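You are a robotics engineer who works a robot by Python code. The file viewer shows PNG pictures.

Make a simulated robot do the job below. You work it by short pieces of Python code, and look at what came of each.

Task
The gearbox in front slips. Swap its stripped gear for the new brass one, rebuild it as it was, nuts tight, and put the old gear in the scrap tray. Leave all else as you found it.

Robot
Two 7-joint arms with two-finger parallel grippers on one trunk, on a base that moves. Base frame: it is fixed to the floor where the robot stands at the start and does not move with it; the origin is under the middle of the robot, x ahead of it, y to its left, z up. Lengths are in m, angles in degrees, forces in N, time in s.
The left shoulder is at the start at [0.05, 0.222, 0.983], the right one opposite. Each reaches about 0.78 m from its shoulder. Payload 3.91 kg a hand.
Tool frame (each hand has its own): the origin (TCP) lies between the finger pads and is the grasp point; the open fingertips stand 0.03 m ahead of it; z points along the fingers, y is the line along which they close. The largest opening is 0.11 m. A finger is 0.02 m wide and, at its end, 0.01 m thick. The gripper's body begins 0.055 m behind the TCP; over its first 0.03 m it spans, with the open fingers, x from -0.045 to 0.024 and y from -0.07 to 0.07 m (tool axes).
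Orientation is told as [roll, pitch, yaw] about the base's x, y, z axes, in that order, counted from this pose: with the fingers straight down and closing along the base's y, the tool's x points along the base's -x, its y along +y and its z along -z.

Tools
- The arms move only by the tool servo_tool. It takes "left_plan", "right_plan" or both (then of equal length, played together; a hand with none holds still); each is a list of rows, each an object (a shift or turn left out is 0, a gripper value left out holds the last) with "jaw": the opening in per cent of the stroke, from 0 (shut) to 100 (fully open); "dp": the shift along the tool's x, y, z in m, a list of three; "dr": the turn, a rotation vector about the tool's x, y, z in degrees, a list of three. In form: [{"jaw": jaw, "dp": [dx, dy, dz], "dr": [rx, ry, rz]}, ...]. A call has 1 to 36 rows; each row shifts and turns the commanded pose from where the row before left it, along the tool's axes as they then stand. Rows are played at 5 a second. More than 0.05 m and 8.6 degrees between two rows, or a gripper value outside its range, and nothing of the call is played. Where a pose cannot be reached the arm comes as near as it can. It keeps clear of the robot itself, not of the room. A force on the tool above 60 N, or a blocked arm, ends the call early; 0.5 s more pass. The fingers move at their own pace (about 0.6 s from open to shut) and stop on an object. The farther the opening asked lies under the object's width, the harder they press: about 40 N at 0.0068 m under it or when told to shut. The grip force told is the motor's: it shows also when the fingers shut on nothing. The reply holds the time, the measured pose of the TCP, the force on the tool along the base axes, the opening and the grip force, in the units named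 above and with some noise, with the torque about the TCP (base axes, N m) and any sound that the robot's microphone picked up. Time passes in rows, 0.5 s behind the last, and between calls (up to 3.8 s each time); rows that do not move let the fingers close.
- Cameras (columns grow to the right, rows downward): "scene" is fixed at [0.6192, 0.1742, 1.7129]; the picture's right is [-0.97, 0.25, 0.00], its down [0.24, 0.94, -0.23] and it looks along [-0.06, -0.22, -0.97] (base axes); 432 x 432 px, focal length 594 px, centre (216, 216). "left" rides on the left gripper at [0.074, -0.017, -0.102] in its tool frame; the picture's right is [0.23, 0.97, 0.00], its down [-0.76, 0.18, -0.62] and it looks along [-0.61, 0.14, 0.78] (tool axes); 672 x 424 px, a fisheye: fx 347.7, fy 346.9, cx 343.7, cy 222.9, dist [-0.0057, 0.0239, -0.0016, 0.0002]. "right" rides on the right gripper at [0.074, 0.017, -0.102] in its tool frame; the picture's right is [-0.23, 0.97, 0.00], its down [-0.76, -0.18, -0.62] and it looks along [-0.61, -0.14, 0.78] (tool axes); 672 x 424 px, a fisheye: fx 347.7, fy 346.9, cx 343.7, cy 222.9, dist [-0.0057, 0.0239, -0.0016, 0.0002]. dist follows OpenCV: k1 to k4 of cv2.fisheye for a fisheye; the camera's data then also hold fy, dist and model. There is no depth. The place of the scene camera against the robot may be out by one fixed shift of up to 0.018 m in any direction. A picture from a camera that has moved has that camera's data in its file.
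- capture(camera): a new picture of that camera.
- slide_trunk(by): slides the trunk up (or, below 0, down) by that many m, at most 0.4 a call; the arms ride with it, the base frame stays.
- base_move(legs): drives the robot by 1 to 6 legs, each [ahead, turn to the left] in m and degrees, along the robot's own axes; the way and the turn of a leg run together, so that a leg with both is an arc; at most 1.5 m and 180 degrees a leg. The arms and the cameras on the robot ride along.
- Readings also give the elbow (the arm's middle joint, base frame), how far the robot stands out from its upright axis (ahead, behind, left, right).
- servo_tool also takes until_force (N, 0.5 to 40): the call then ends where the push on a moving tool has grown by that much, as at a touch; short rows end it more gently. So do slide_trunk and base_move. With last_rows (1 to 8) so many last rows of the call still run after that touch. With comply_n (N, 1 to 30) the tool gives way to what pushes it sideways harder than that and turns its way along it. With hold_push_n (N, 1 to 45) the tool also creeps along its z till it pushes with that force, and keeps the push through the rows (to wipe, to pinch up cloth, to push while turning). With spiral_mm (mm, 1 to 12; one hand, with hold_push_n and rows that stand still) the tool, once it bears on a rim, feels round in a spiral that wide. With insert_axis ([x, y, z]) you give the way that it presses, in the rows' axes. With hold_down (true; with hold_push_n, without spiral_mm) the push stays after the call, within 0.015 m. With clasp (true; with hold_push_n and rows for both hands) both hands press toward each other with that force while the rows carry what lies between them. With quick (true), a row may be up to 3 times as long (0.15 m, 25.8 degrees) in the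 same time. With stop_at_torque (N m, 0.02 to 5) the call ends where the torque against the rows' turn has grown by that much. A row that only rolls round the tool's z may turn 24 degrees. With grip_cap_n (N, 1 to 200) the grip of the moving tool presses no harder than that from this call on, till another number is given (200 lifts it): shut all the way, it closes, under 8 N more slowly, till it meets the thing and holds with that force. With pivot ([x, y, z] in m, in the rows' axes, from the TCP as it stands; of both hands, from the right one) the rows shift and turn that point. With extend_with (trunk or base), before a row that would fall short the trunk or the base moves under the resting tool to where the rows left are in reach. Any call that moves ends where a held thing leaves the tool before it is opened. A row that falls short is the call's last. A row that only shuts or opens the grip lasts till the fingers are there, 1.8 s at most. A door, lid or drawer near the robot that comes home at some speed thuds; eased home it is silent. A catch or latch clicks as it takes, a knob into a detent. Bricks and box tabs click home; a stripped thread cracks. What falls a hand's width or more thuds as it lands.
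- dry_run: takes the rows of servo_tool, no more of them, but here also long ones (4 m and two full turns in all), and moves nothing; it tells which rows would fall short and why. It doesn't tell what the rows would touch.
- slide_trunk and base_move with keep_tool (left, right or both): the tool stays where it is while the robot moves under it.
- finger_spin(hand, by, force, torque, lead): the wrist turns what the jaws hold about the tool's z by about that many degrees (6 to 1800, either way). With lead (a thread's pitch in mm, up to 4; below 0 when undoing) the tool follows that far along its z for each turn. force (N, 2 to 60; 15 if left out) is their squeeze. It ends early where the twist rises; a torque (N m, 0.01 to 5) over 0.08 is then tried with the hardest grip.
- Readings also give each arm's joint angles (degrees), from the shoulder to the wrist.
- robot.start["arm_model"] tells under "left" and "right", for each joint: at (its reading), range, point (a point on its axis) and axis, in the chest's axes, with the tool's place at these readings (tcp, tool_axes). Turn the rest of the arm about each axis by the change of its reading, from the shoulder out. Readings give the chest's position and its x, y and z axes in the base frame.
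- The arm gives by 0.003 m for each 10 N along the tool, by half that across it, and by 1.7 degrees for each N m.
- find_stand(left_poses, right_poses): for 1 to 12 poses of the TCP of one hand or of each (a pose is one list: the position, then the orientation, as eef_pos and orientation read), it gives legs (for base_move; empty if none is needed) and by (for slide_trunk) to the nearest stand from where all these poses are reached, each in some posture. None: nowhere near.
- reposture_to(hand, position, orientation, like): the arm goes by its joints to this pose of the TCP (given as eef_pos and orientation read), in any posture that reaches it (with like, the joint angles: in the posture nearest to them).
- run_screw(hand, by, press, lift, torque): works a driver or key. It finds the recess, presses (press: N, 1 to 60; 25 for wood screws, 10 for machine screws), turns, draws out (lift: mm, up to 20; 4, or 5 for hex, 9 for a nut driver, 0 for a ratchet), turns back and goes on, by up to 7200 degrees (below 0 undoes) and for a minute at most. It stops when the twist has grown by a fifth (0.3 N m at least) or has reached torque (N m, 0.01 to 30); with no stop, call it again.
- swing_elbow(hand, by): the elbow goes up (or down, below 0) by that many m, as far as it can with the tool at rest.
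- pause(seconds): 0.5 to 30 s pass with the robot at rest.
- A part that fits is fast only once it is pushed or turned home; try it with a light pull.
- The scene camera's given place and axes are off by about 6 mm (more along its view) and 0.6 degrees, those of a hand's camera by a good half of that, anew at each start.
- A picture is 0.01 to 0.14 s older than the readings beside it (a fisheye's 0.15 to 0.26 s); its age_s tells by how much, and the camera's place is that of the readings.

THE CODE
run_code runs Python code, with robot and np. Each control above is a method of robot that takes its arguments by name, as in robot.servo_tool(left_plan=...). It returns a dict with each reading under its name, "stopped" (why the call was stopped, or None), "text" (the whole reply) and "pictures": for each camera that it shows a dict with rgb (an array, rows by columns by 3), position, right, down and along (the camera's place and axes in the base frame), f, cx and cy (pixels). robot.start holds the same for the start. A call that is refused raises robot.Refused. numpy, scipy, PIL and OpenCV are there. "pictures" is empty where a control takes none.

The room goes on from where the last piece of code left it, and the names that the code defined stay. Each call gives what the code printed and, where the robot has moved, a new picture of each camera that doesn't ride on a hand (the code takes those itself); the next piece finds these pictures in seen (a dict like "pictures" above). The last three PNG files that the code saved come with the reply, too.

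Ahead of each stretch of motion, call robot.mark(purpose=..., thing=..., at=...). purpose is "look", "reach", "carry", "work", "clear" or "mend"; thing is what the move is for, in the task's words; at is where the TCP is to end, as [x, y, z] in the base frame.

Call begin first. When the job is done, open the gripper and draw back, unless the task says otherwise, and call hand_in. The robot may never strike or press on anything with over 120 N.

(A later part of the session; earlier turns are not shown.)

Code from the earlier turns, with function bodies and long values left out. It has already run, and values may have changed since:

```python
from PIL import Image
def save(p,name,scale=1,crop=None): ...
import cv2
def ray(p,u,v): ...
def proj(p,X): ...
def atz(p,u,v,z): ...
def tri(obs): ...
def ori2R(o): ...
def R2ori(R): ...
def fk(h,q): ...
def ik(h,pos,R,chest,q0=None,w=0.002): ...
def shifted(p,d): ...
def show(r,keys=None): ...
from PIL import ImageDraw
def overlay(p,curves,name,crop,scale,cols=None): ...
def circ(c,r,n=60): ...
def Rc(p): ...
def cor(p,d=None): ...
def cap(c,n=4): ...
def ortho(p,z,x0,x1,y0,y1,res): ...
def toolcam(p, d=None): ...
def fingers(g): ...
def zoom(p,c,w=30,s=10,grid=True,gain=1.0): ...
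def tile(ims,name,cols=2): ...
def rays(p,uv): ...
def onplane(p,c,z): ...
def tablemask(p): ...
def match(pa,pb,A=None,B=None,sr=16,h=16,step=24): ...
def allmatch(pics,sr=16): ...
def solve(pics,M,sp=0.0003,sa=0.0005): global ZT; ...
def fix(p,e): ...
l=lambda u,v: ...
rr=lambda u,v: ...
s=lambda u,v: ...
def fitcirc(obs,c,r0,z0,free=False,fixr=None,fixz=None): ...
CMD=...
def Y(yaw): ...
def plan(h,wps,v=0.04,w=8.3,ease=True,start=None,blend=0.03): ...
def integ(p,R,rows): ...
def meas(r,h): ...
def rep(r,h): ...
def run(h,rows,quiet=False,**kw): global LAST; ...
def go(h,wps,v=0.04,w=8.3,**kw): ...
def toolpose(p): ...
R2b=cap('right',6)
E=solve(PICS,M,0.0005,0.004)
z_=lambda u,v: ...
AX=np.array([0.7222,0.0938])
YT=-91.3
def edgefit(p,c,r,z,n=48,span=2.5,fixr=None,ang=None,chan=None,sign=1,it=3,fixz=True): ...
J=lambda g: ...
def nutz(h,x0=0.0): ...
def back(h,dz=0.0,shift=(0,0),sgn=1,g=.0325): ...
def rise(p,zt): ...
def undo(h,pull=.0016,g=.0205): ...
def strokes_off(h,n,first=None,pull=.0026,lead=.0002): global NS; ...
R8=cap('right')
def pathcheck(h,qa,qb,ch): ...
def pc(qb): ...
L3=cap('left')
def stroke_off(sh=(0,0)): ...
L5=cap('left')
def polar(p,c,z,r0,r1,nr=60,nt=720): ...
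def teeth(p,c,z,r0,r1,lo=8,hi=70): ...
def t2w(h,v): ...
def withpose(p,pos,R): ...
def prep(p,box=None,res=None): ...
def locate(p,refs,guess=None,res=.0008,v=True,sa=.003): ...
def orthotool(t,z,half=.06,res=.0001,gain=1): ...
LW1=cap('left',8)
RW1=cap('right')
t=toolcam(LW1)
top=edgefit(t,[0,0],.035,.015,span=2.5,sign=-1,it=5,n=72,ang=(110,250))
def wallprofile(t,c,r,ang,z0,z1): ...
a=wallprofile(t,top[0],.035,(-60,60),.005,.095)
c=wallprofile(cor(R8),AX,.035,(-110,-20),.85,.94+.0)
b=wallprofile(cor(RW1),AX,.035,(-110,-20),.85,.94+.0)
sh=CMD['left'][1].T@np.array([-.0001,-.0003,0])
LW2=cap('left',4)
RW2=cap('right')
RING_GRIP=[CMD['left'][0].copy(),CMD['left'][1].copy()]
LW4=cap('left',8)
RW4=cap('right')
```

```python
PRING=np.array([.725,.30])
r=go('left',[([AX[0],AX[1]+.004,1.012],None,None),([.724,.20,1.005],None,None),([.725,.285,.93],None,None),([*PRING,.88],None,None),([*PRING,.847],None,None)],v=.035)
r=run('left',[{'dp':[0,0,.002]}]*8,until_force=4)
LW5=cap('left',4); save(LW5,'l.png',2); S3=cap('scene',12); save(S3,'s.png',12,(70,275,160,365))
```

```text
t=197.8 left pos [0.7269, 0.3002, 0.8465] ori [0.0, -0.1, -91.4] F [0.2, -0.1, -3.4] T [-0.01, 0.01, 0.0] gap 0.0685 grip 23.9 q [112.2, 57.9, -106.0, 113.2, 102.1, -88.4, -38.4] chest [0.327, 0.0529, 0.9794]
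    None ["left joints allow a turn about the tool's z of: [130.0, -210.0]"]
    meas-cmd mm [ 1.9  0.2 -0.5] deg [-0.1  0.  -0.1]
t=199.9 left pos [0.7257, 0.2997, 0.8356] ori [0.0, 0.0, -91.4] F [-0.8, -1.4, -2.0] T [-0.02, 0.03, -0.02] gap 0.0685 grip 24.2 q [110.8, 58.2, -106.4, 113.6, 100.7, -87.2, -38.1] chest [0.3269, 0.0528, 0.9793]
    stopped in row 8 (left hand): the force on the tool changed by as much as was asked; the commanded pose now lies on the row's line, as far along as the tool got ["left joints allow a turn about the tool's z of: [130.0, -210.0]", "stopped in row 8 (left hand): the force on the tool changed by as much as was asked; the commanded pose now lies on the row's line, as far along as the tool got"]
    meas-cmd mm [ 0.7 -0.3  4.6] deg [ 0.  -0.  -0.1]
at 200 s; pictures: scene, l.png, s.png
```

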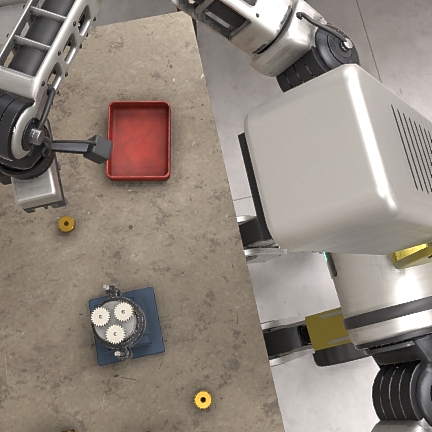

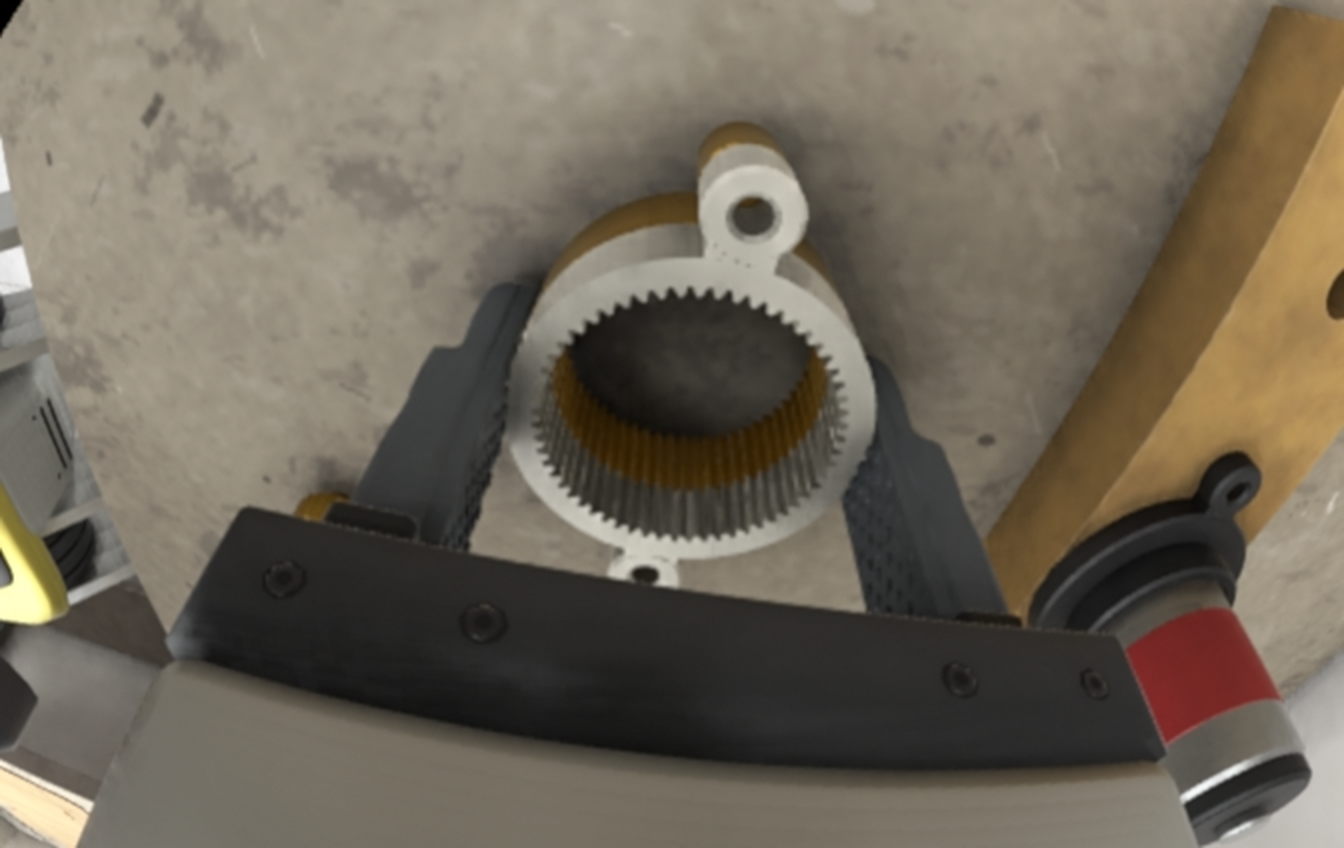

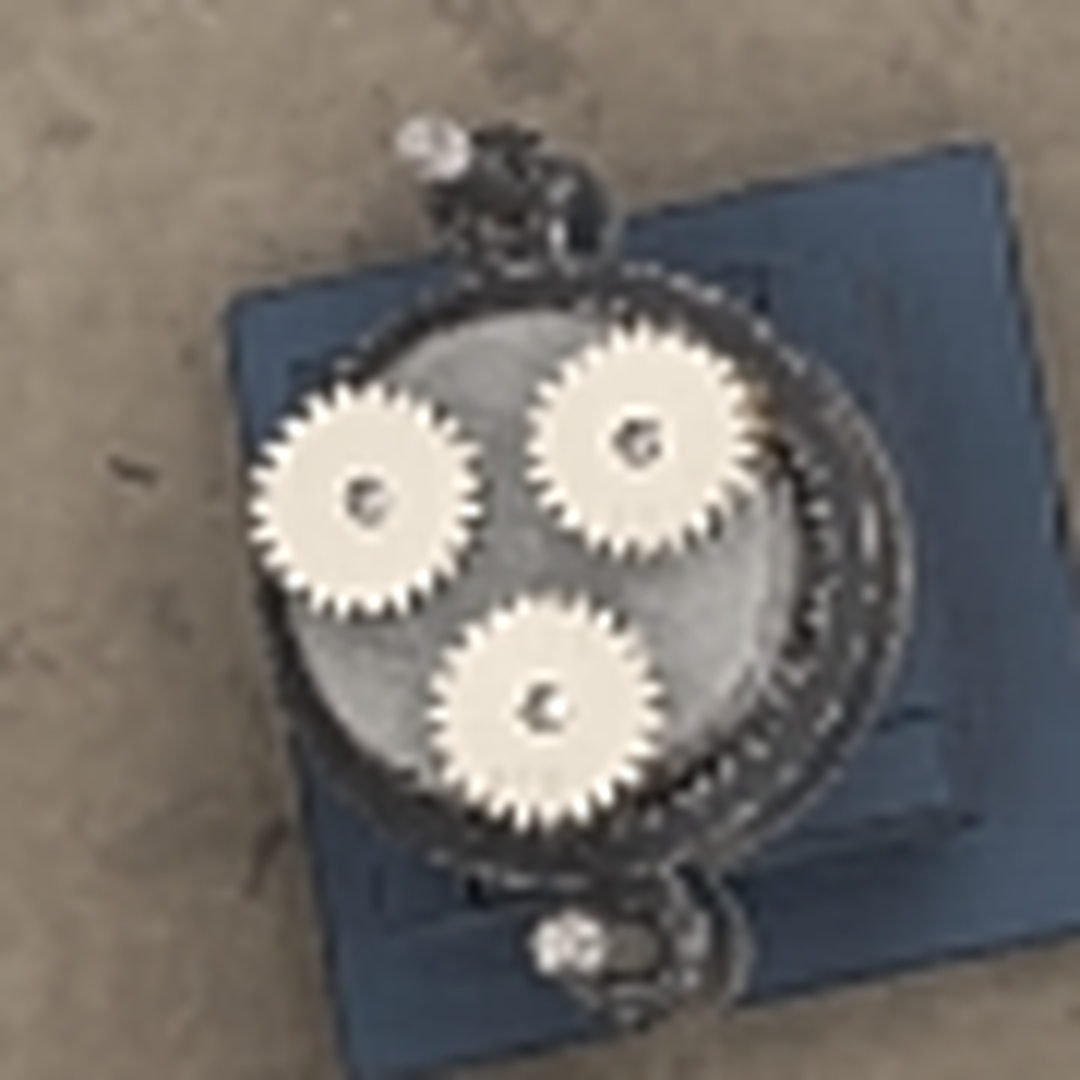

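```python
RING_SET=[np.array([*PRING,.8356]),Y(YT)]; CMD['left']=[RING_SET[0].copy(),RING_SET[1].copy()]
robot.mark(purpose='clear',thing='white and bronze rings',at=[*PRING,.89])
r=run('left',[{'jaw':J(.086)},{},{'dp':[0,0,-.015]},{'dp':[0,0,-.035]}],quiet=True)
robot.mark(purpose='reach',thing='top carrier',at=[*AX,.945])
rows=plan('left',[([.725,.265,.96],None,None),([.724,.19,1.0],None,.075),([AX[0],AX[1]+.005,.997],None,None),([*AX,.972],None,None)])+[{},{},{},{}]
r=run('left',rows)
L9=cap('left',8); save(L9,'l.png',2); zoom(L9,(345,150),80,7,grid=False,gain=1.2).save('a.png')
RW5=cap('right',8); save(RW5,'r.png',7,(540,0,672,110))
```

```text
t=204.1 left pos [0.7227, 0.0943, 0.9706] ori [0.0, -0.1, -91.4] F [0.3, -0.6, -0.1] T [0.01, -0.02, 0.02] gap 0.0745 grip 0.0 q [121.4, 20.6, -94.8, 93.4, 119.9, -94.6, -18.9] chest [0.3268, 0.0528, 0.9794]
    None ["left joints allow a turn about the tool's z of: [160.0, -220.0]"]
    meas-cmd mm [ 0.5  0.5 -1.4] deg [-0.1  0.  -0.1]
at 204 s; pictures: scene, l.png, a.png, r.png
```

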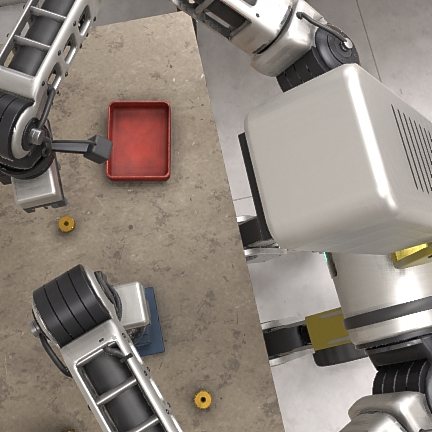

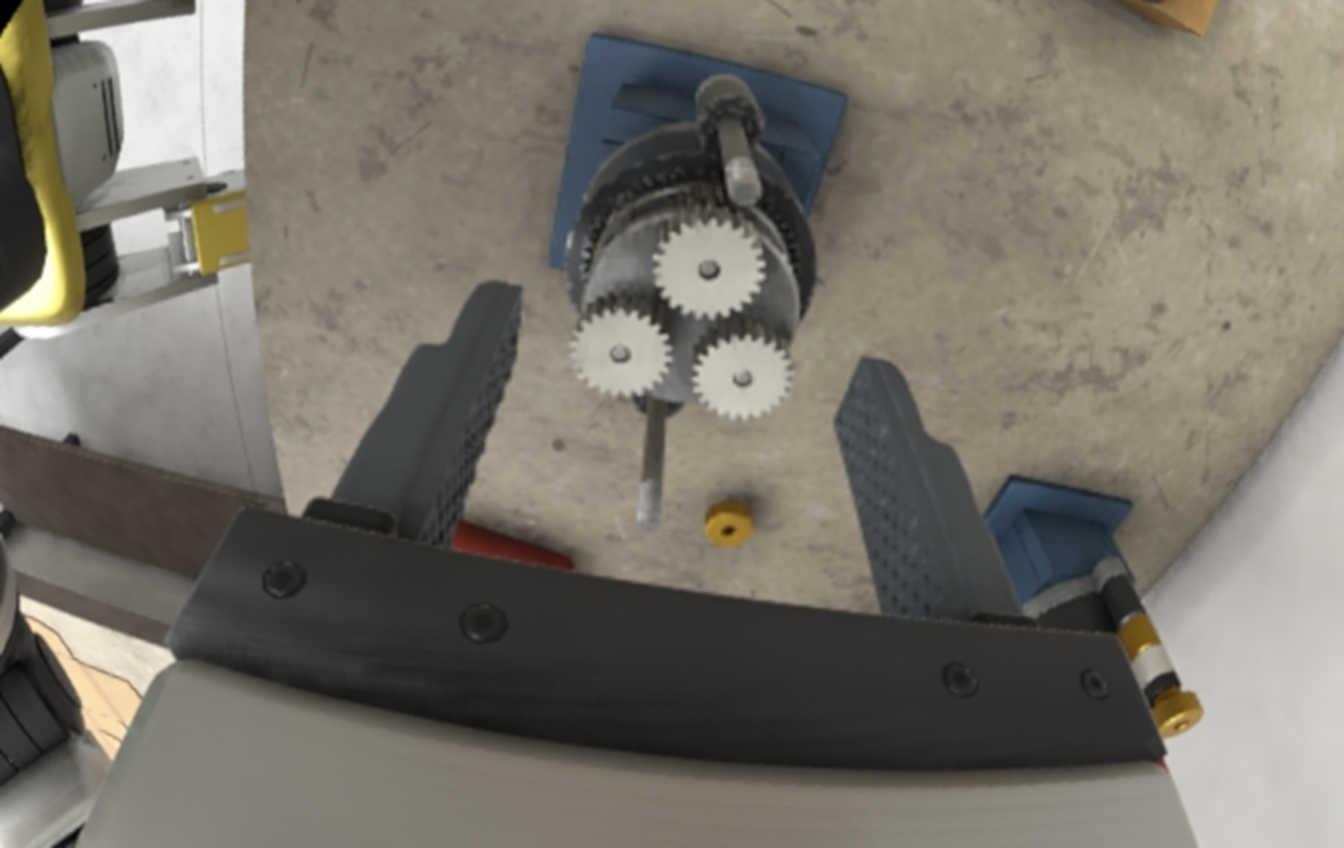

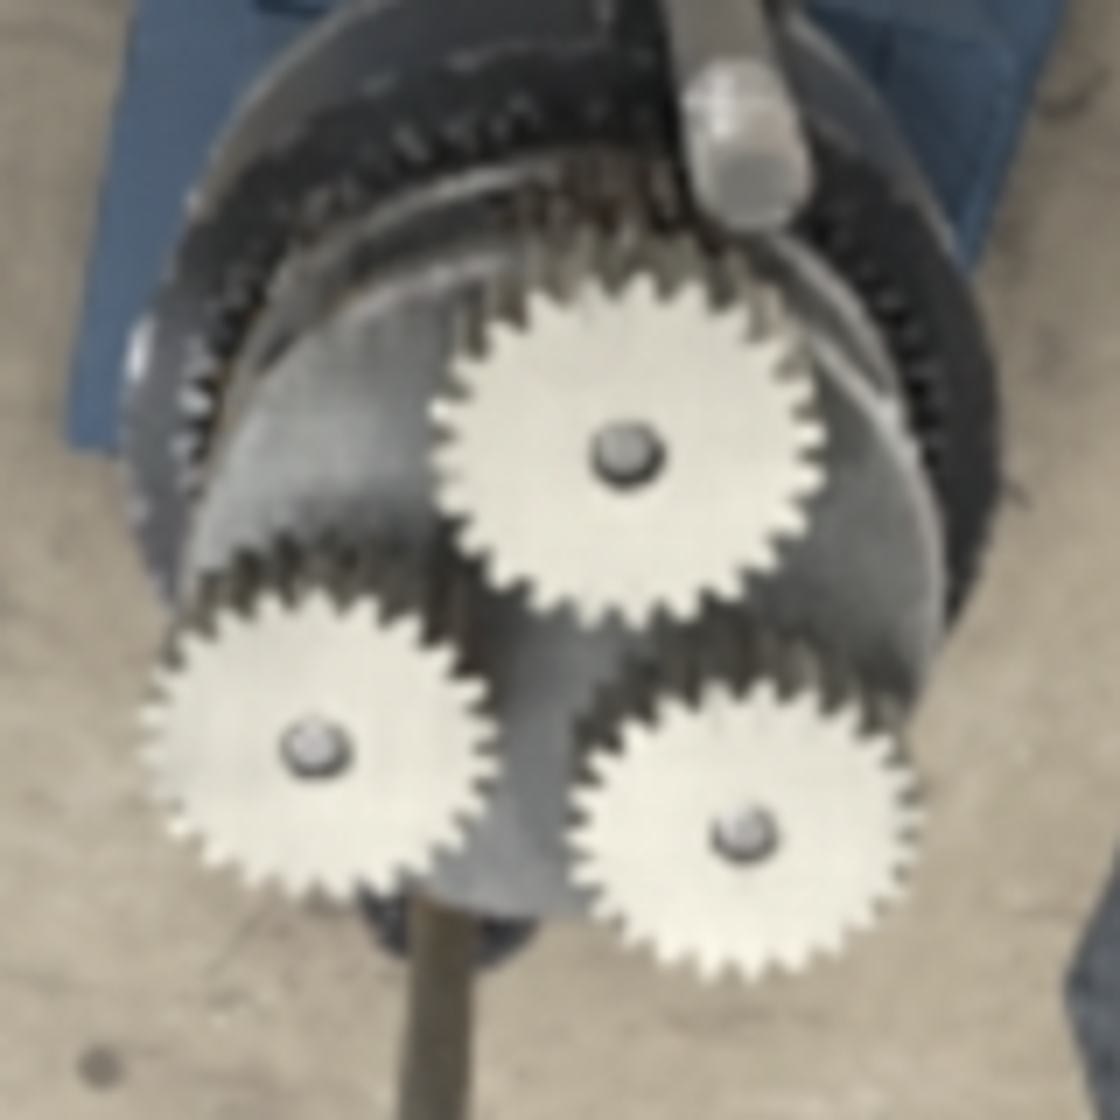

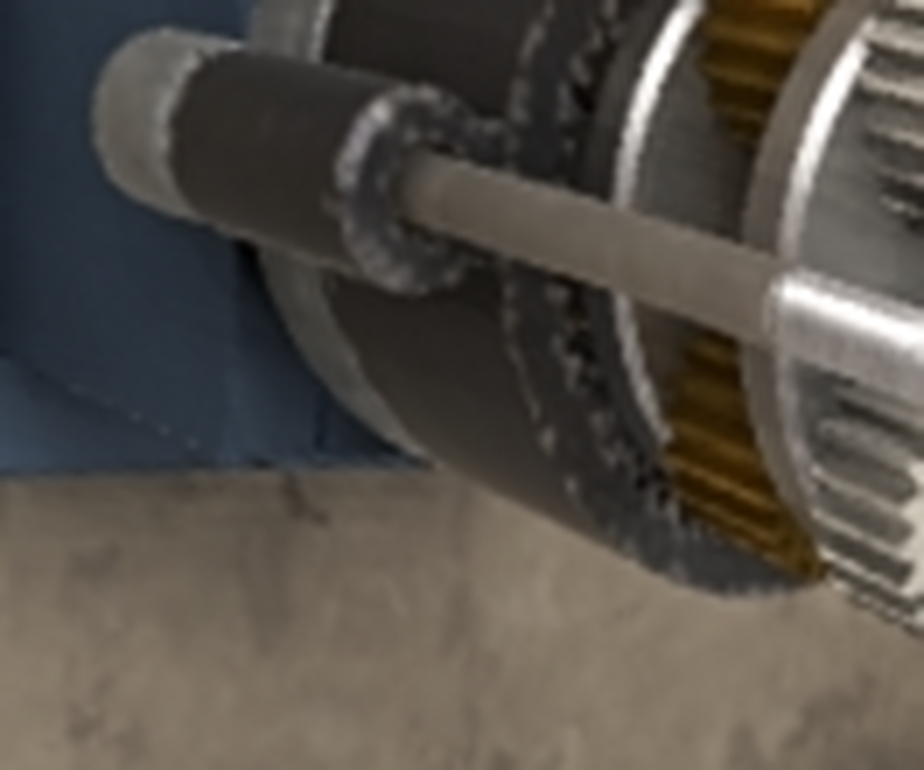

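```python
t=toolcam(L9); zz=.042
pins=[]
for u,v in [(627,455),(315,748),(744,833)]:
    o,d=ray(t,265+u/7-.5,70+v/7-.5); pins.append((o+d*(zz-o[2])/d[2])[:2])
c0=np.mean(pins,0); print(c0,[(np.linalg.norm(p-c0).round(4),np.degrees(np.arctan2(*(p-c0)[::-1])).round(1)) for p in pins])
def tpt(t,u,v,z): o,d=ray(t,u,v); return (o+d*(z-o[2])/d[2])
tt=lambda u,v:(t,265+u/7-.5,70+v/7-.5)
print('disc top',fitcirc([tt(190,560),tt(250,390),tt(350,305),tt(460,268),tt(850,385),tt(920,470),tt(942,590),tt(520,915),tt(460,905)],c0,.026,.051))
print('disc2 top',fitcirc([tt(290,270),tt(380,210),tt(500,172),tt(800,265),tt(880,365)],c0,.026,.07,fixr=.026))
print('stud',tri([tt(750,175)]+[(dict(t,position=np.array([.043,0,0.])+[0,0,-1],right=np.array([1.,0,0]),down=np.array([0,1.,0]),along=np.array([0,0,1.])),t['cx'],t['cy'])]))
a=orthotool(t,.051,half=.05,res=.000125,gain=1.3)
b=wallprofile(cor(RW5),AX,.026,(-130,-20),.87,.95)
tile([a,b],'a.png')
```

```text
[-0.00137334  0.00095423] [(np.float64(0.0175), np.float64(0.6)), (np.float64(0.0176), np.float64(-119.5)), (np.float64(0.0175), np.float64(120.1))]
disc top (array([ 0.0269,  0.053 , -0.0014,  0.001 ]), array([-0.3,  0.4,  0.3, -0.2, -0.7,  0.3,  0.2, -0. , -0. ]))
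disc2 top (array([ 0.026 ,  0.0765, -0.0014,  0.001 ]), array([ 1.1,  0.1, -0.4, -0.5,  0.6]))
stud (array([0.0431, 0.0001, 0.018 ]), [0.0001, 0.0001])
at 204 s; pictures: a.png
```

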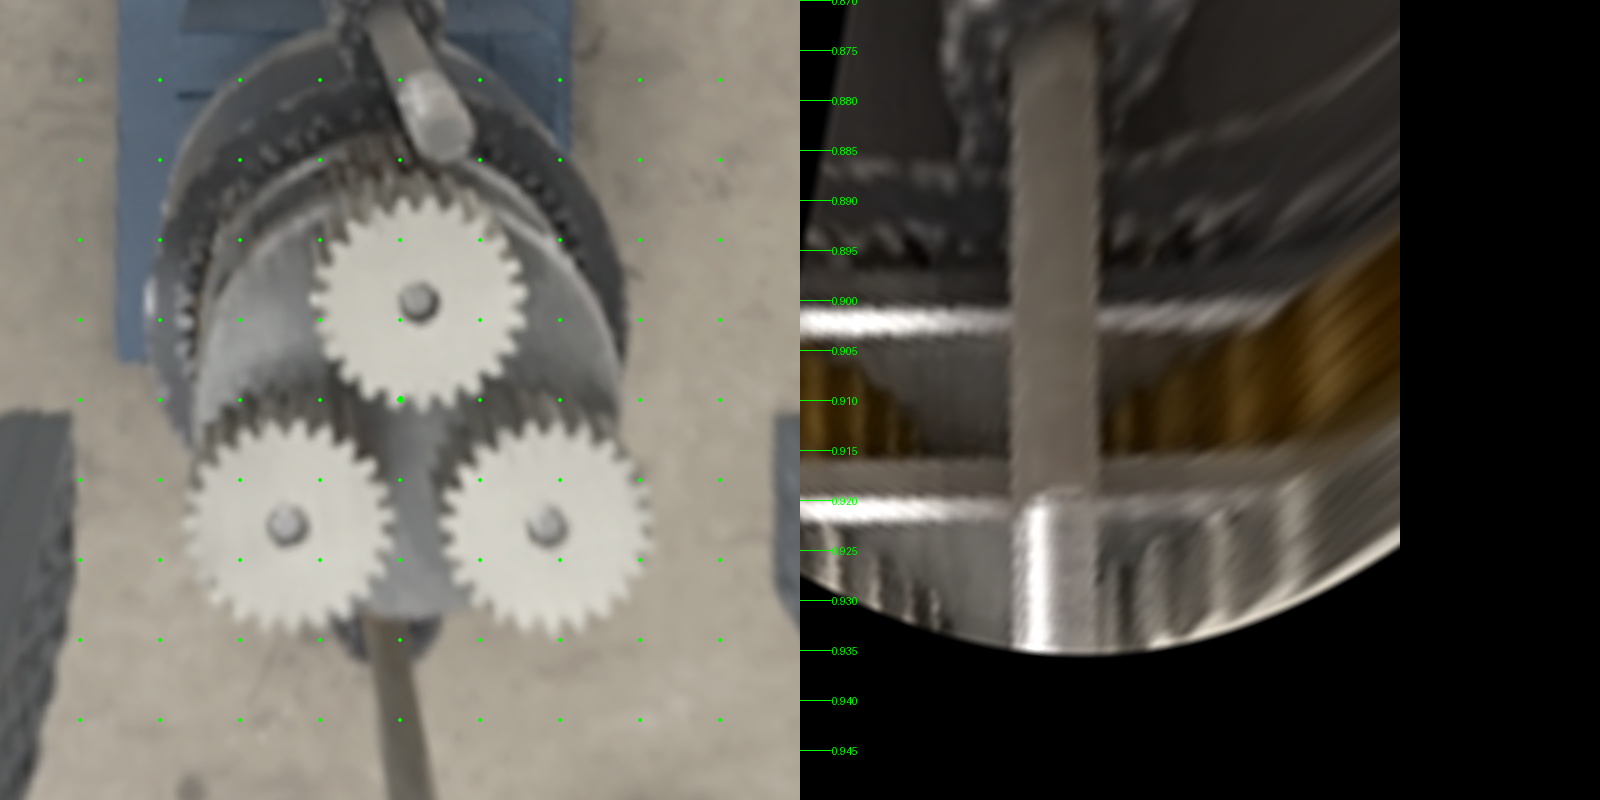

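```python
r=run('left',[{'dp':[.004,.0007,.009],'jaw':J(.068)},{'dp':[.002,0,.013]},{'dp':[0,0,.0074]},{},{},{},{}],quiet=True)
LC0=cap('left',4); t=toolcam(LC0)
def pinsfit(t,c,z,a=.01725,ph=.5,rp=.0022):
    out=[edgefit(t,[c[0]+a*np.cos(np.radians(ph+k*120)),c[1]+a*np.sin(np.radians(ph+k*120))],rp,z,span=1.5,sign=1,it=5)[0] for k in range(3)]
    c0=np.mean(out,0); return c0.round(4),[(np.linalg.norm(p-c0).round(4),np.degrees(np.arctan2(*(p-c0)[::-1])).round(1)) for p in out]
for z in (.009,.0106,.012): print(z,pinsfit(t,[-.0063,0],z))
orthotool(t,.02,half=.05,res=.0001,gain=1.3).save('a.png'); save(LC0,'l.png',2)
```

```text
0.009 (array([-0.0058,  0.0001]), [(np.float64(0.017), np.float64(0.4)), (np.float64(0.0171), np.float64(119.1)), (np.float64(0.0174), np.float64(-120.0))])
0.0106 (array([-0.0054, -0.0007]), [(np.float64(0.0172), np.float64(0.1)), (np.float64(0.0173), np.float64(120.2)), (np.float64(0.0172), np.float64(-119.6))])
0.012 (array([-0.0064, -0.0005]), [(np.float64(0.0174), np.float64(0.3)), (np.float64(0.0175), np.float64(120.1)), (np.float64(0.0175), np.float64(-119.7))])
at 206 s; pictures: scene, a.png, l.png
```

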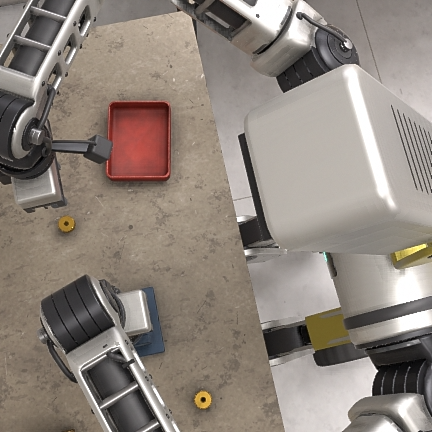

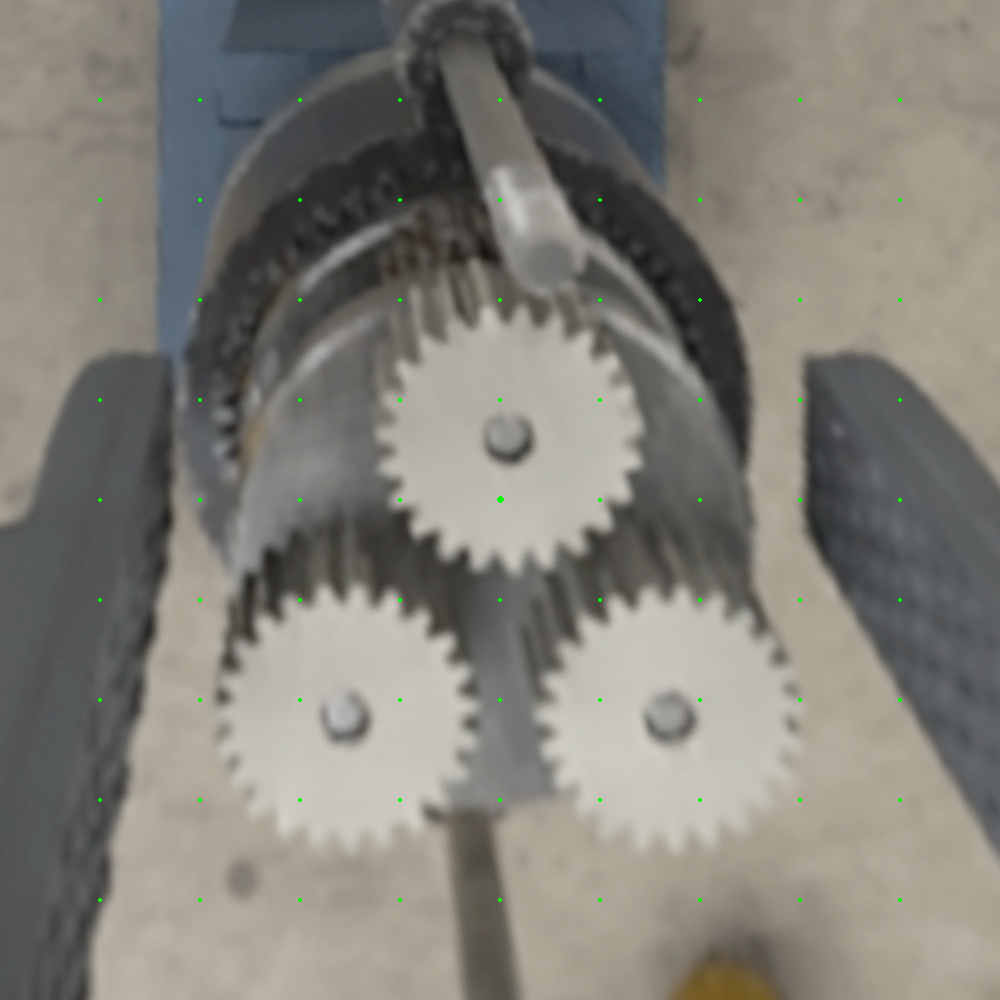

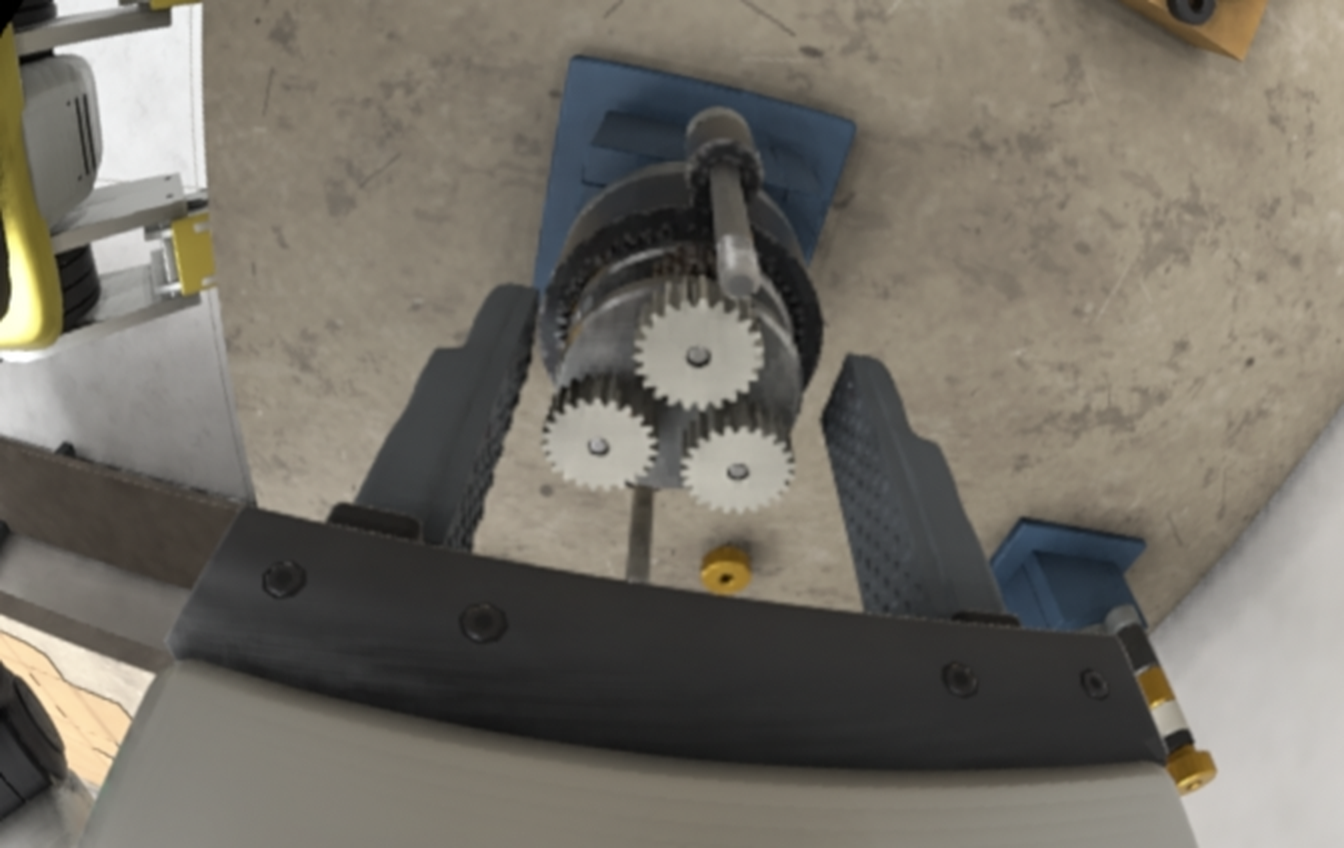

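```python
r=run('left',[{'dp':[.0009,-.0006,0]},{'jaw':J(.056)},{'jaw':J(.0485)},{},{},{}])
CAR_GRIP=[CMD['left'][0].copy(),CMD['left'][1].copy()]; print(CAR_GRIP[0])
LC1=cap('left',8); t=toolcam(LC1); print(pinsfit(t,[-.0063,0],.0106))
robot.mark(purpose='carry',thing='top carrier',at=[.866,.375,.855])
r=run('left',[{'dp':[0,0,-.002]}]*3+[{'dp':[0,0,-.005]}]*3+[{},{},{}],until_force=7)
LC2=cap('left',8); save(LC2,'l.png',2);t=toolcam(LC2); print(pinsfit(t,[-.0063,0],.0106))
RC2=cap('right',8); save(RC2,'r.png',7,(540,0,672,110))
```

```text
t=207.1 left pos [0.7241, 0.1009, 0.9416] ori [0.0, -0.1, -91.4] F [0.4, -0.9, 0.0] T [0.01, 0.02, -0.01] gap 0.0534 grip 23.5 q [119.7, 22.2, -97.4, 96.9, 117.9, -91.1, -18.7] chest [0.3273, 0.0533, 0.9799]
    None ["left joints allow a turn about the tool's z of: [160.0, -220.0]"]
    meas-cmd mm [ 1.6  0.2 -1. ] deg [-0.1  0.  -0.1]
[0.72245652 0.10069596 0.9426    ]
(array([-0.0062,  0.    ]), [(np.float64(0.0173), np.float64(0.6)), (np.float64(0.0175), np.float64(120.1)), (np.float64(0.0175), np.float64(-119.0))])
t=209.1 left pos [0.7234, 0.1006, 0.9624] ori [0.0, -0.1, -91.4] F [0.4, -0.5, -1.3] T [-0.01, 0.02, -0.02] gap 0.0534 grip 23.4 q [121.1, 21.7, -95.8, 94.7, 119.4, -93.7, -19.3] chest [0.3274, 0.0533, 0.9799]
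    None ["left joints allow a turn about the tool's z of: [160.0, -220.0]"]
    meas-cmd mm [ 0.9 -0.1 -1.2] deg [-0.1  0.  -0.1]
(array([-0.0062,  0.    ]), [(np.float64(0.0173), np.float64(0.6)), (np.float64(0.0175), np.float64(119.9)), (np.float64(0.0175), np.float64(-119.1))])
at 209 s; pictures: scene, l.png, r.png
```

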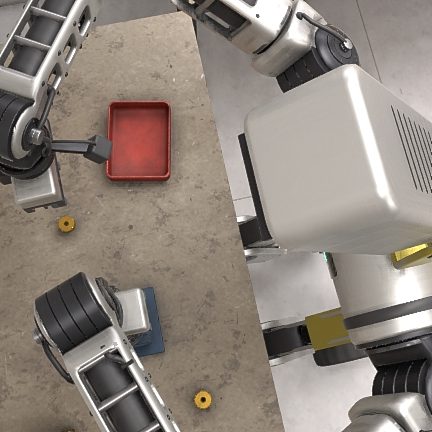

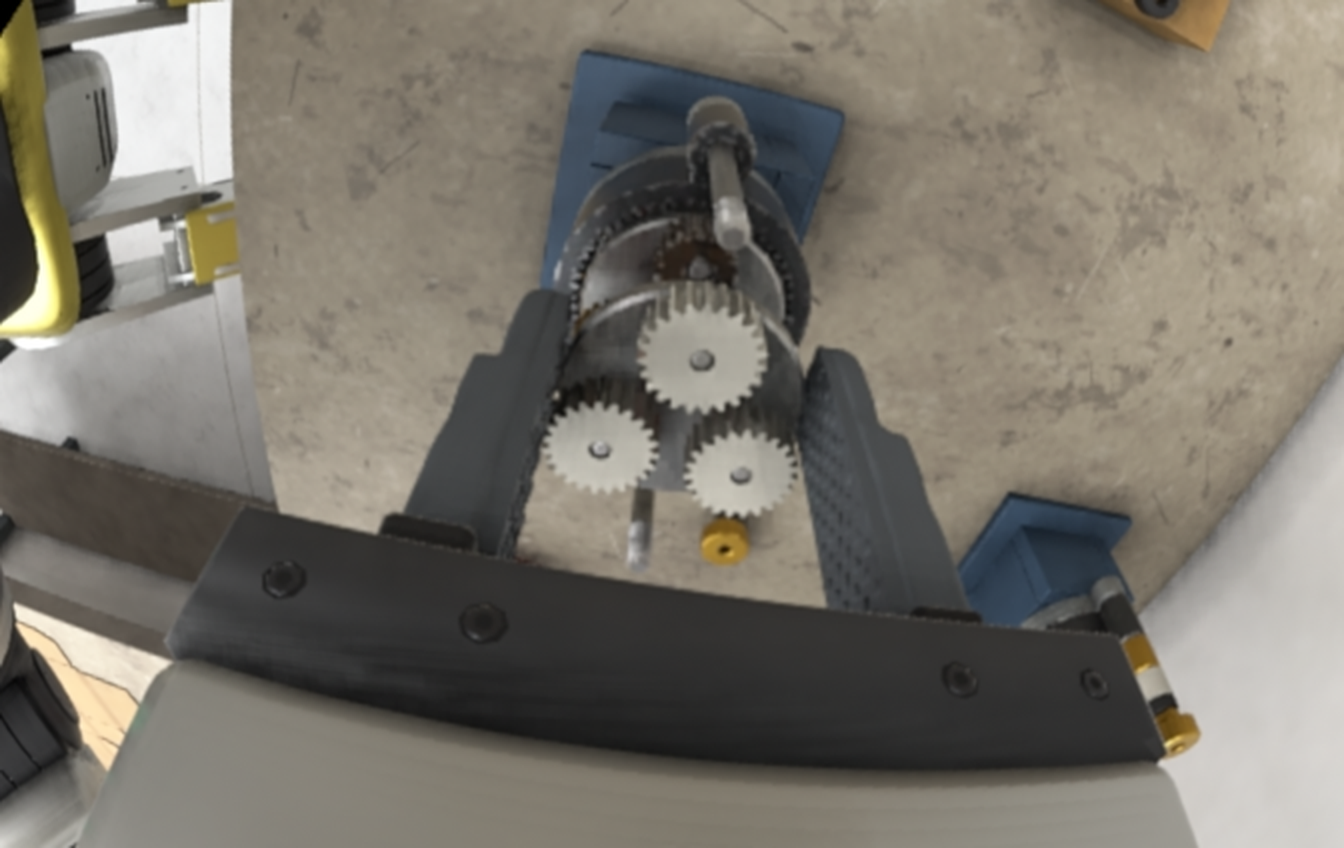

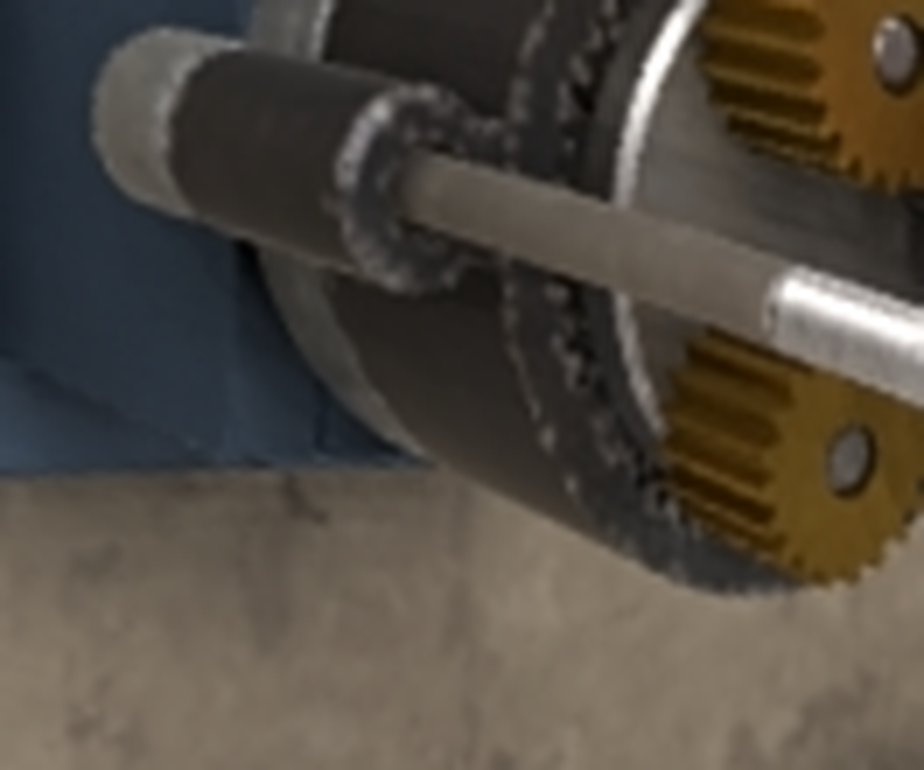

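```python
robot.mark(purpose='carry',thing='top carrier',at=[.725,.33,.99])
p0=CMD['left'][0]
r=go('left',[([p0[0],p0[1],1.0],None,None),([.723,.125,1.012],None,None),([.725,.33,.99],None,None)],v=.03)
LC3=cap('left',4); t=toolcam(LC3); print(pinsfit(t,[-.0063,0],.0106))
S4=cap('scene',16); save(S4,'s.png',12,(70,275,160,365))
```

```text
t=211.7 left pos [0.7257, 0.3303, 0.9901] ori [0.0, -0.1, -91.4] F [0.5, -0.1, -1.2] T [0.02, 0.01, 0.0] gap 0.0534 grip 23.6 q [124.4, 56.2, -96.3, 99.9, 113.5, -108.6, -45.3] chest [0.3262, 0.0531, 0.9814]
    None ["left joints allow a turn about the tool's z of: [130.0, -230.0]"]
    meas-cmd mm [0.7 0.3 0.1] deg [-0.1  0.  -0.1]
(array([-0.0062,  0.    ]), [(np.float64(0.0173), np.float64(0.6)), (np.float64(0.0175), np.float64(120.1)), (np.float64(0.0175), np.float64(-119.0))])
at 212 s; pictures: scene, s.png
```

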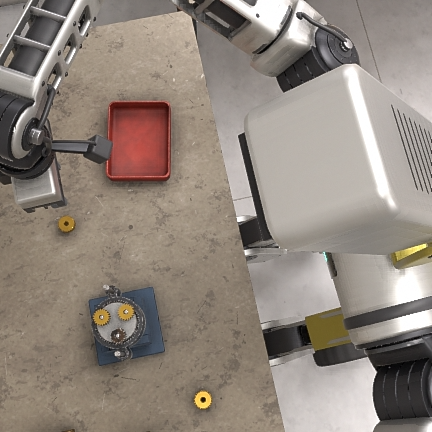

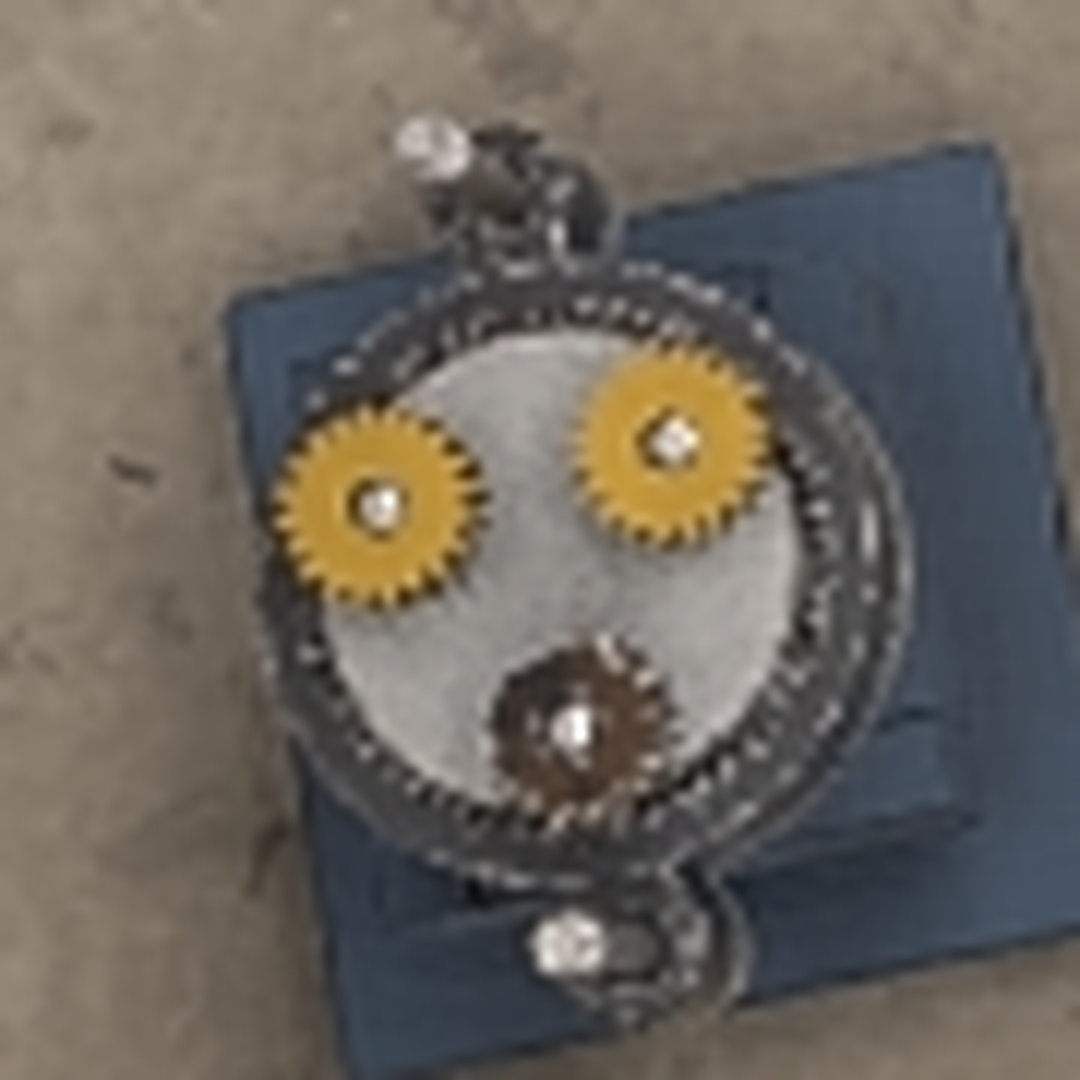

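```python
cS4=fix(S4,E[4])
pl2=[atz(cS4,70+u/12-.5,275+v/12-.5,.915)[:2] for u,v in [(378,508),(670,440),(573,727)]]
c0=np.mean(pl2,0); print(c0,pl2,[ (np.linalg.norm(p-c0).round(4),np.degrees(np.arctan2(*(p-c0)[::-1])).round(1)) for p in pl2])
for p in pl2: print(teeth(cS4,p,.915,.008,.013,14,32)[:3])
tile([zoom(L5,(70,85),70,5),zoom(LC0,(70,125),70,5),zoom(R2b,(70,85),70,5),zoom(L3,(100,235),70,5)],'a.png')
```

```text
[0.72235945 0.09362426] [array([0.73867627, 0.08398634]), array([0.70582197, 0.08442342]), array([0.72258012, 0.11246302])] [(np.float64(0.019), np.float64(-30.6)), (np.float64(0.0189), np.float64(-150.9)), (np.float64(0.0188), np.float64(89.3))]
(np.int64(20), np.float64(0.0103), array([ 1.8,  7.9, 11.1,  5.5,  1.2]))
(np.int64(20), np.float64(0.0103), array([1.5, 2.7, 8.7, 3.5, 1.1]))
(np.int64(19), np.float64(0.0101), array([2.3, 1.4, 6.8, 4. , 1. ]))
at 212 s; pictures: a.png
```

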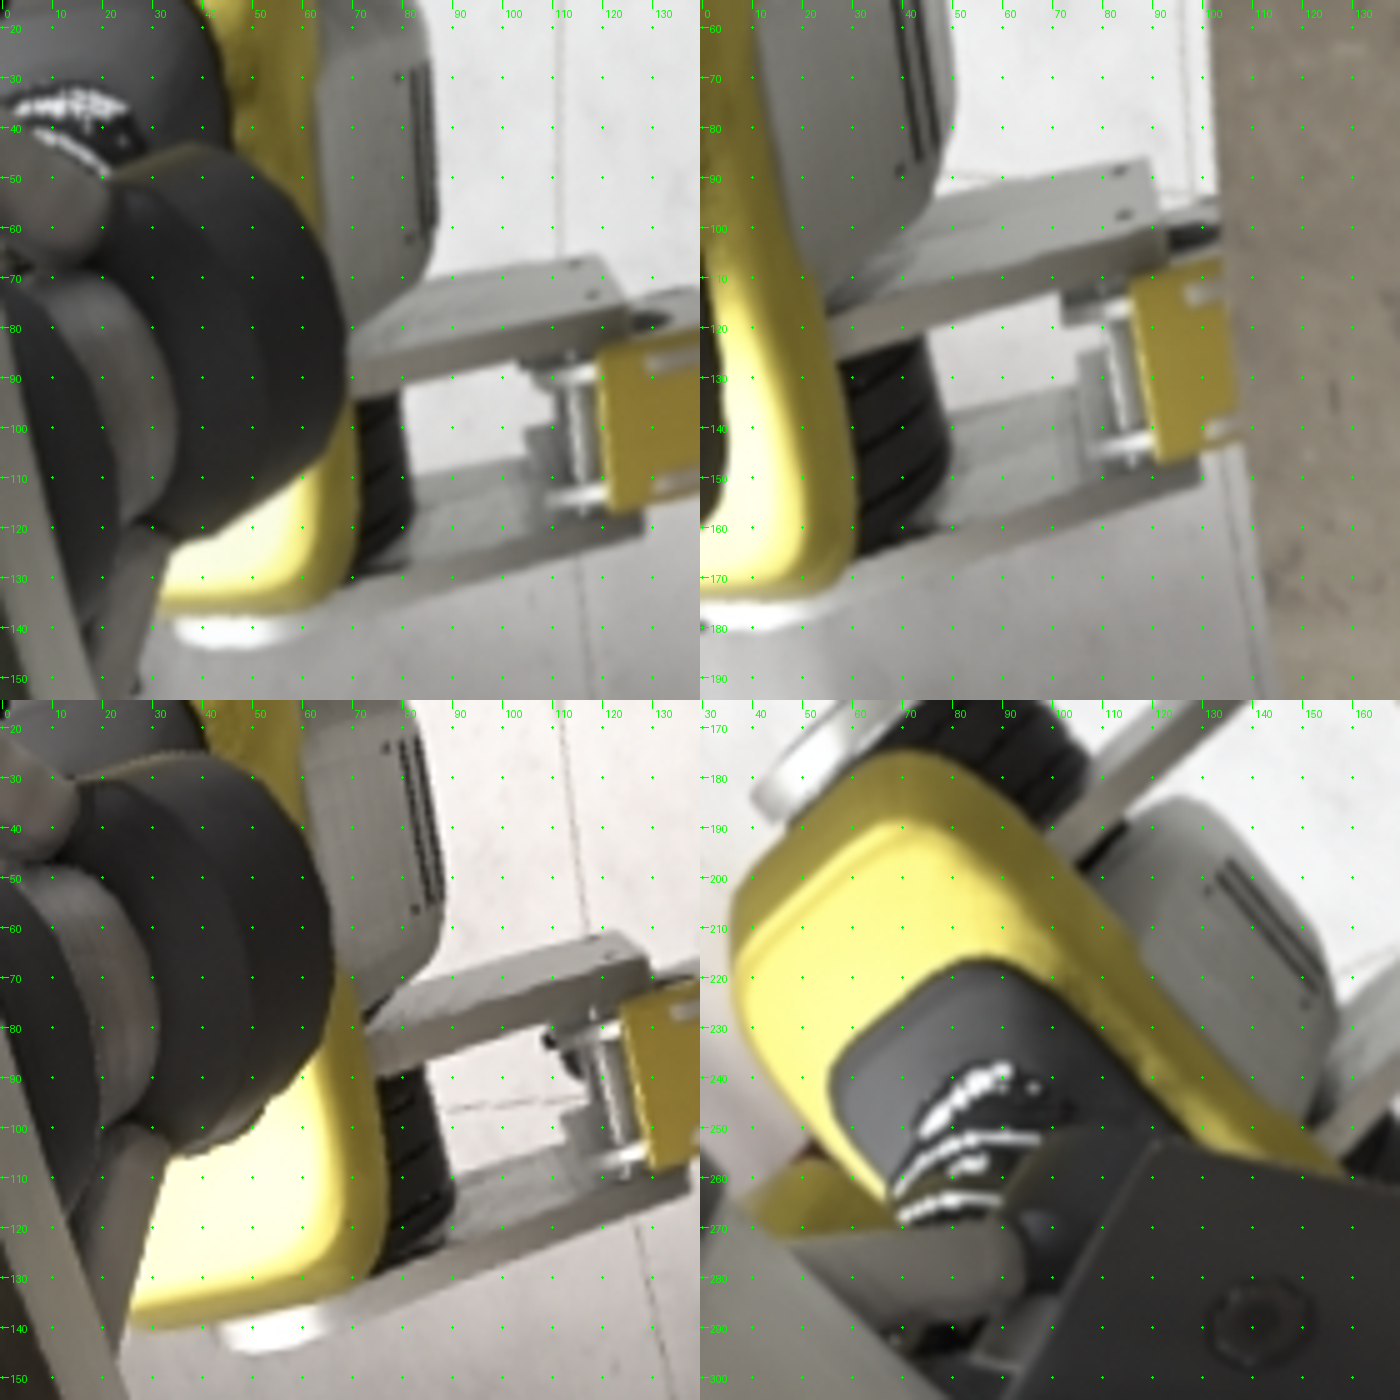

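```python
PIN=np.array([.7226,.1125])
robot.mark(purpose='reach',thing='stripped gear',at=[*PIN,.934])
rows=plan('right',[([.745,-.01,1.005],Y(-45),.036),([PIN[0],PIN[1]-.004,1.0],Y(YT),None),([*PIN,.985],None,None),([*PIN,.958],None,None)],v=.035)+[{},{},{},{}]
r=run('right',rows); rep(r,'left')
RG0=cap('right',8); t=toolcam(RG0); save(RG0,'r.png',2); orthotool(t,.043,half=.05,res=.0001,gain=1.3).save('a.png')
for z in (.042,.043,.044): print(z,pinsfit(t,[-.0188,0],z,a=.01875,rp=.003))
```

```text
t=215.4 right pos [0.7221, 0.1126, 0.9564] ori [-0.1, -0.1, -91.5] F [-0.6, -0.3, -0.1] T [0.0, 0.0, 0.01] gap 0.0361 grip 0.1 q [132.6, -0.2, -111.7, 80.0, -43.8, 81.4, -20.5] chest [0.3263, 0.0531, 0.9811]
    None ["right joints allow a turn about the tool's z of: [160.0, -160.0]"]
    meas-cmd mm [-0.5  0.1 -1.6] deg [-0.1  0.1 -0.2]
t=215.4 left pos [0.7258, 0.3303, 0.9904] ori [0.0, -0.1, -91.4] F [1.0, 0.3, -1.5] T [0.02, -0.01, -0.03] gap 0.0534 grip 23.5 q [124.4, 56.2, -96.3, 99.9, 113.4, -108.5, -45.3] chest [0.3263, 0.0531, 0.9811]
    None ["right joints allow a turn about the tool's z of: [160.0, -160.0]"]
0.042 (array([-0.0185,  0.0007]), [(np.float64(0.0187), np.float64(0.2)), (np.float64(0.0195), np.float64(119.7)), (np.float64(0.0193), np.float64(-118.0))])
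0.043 (array([-0.0185,  0.0013]), [(np.float64(0.0193), np.float64(0.2)), (np.float64(0.0194), np.float64(122.4)), (np.float64(0.0187), np.float64(-118.6))])
0.044 (array([-0.0191,  0.0012]), [(np.float64(0.0194), np.float64(0.3)), (np.float64(0.0195), np.float64(122.4)), (np.float64(0.0189), np.float64(-118.4))])
at 215 s; pictures: scene, r.png, a.png
```

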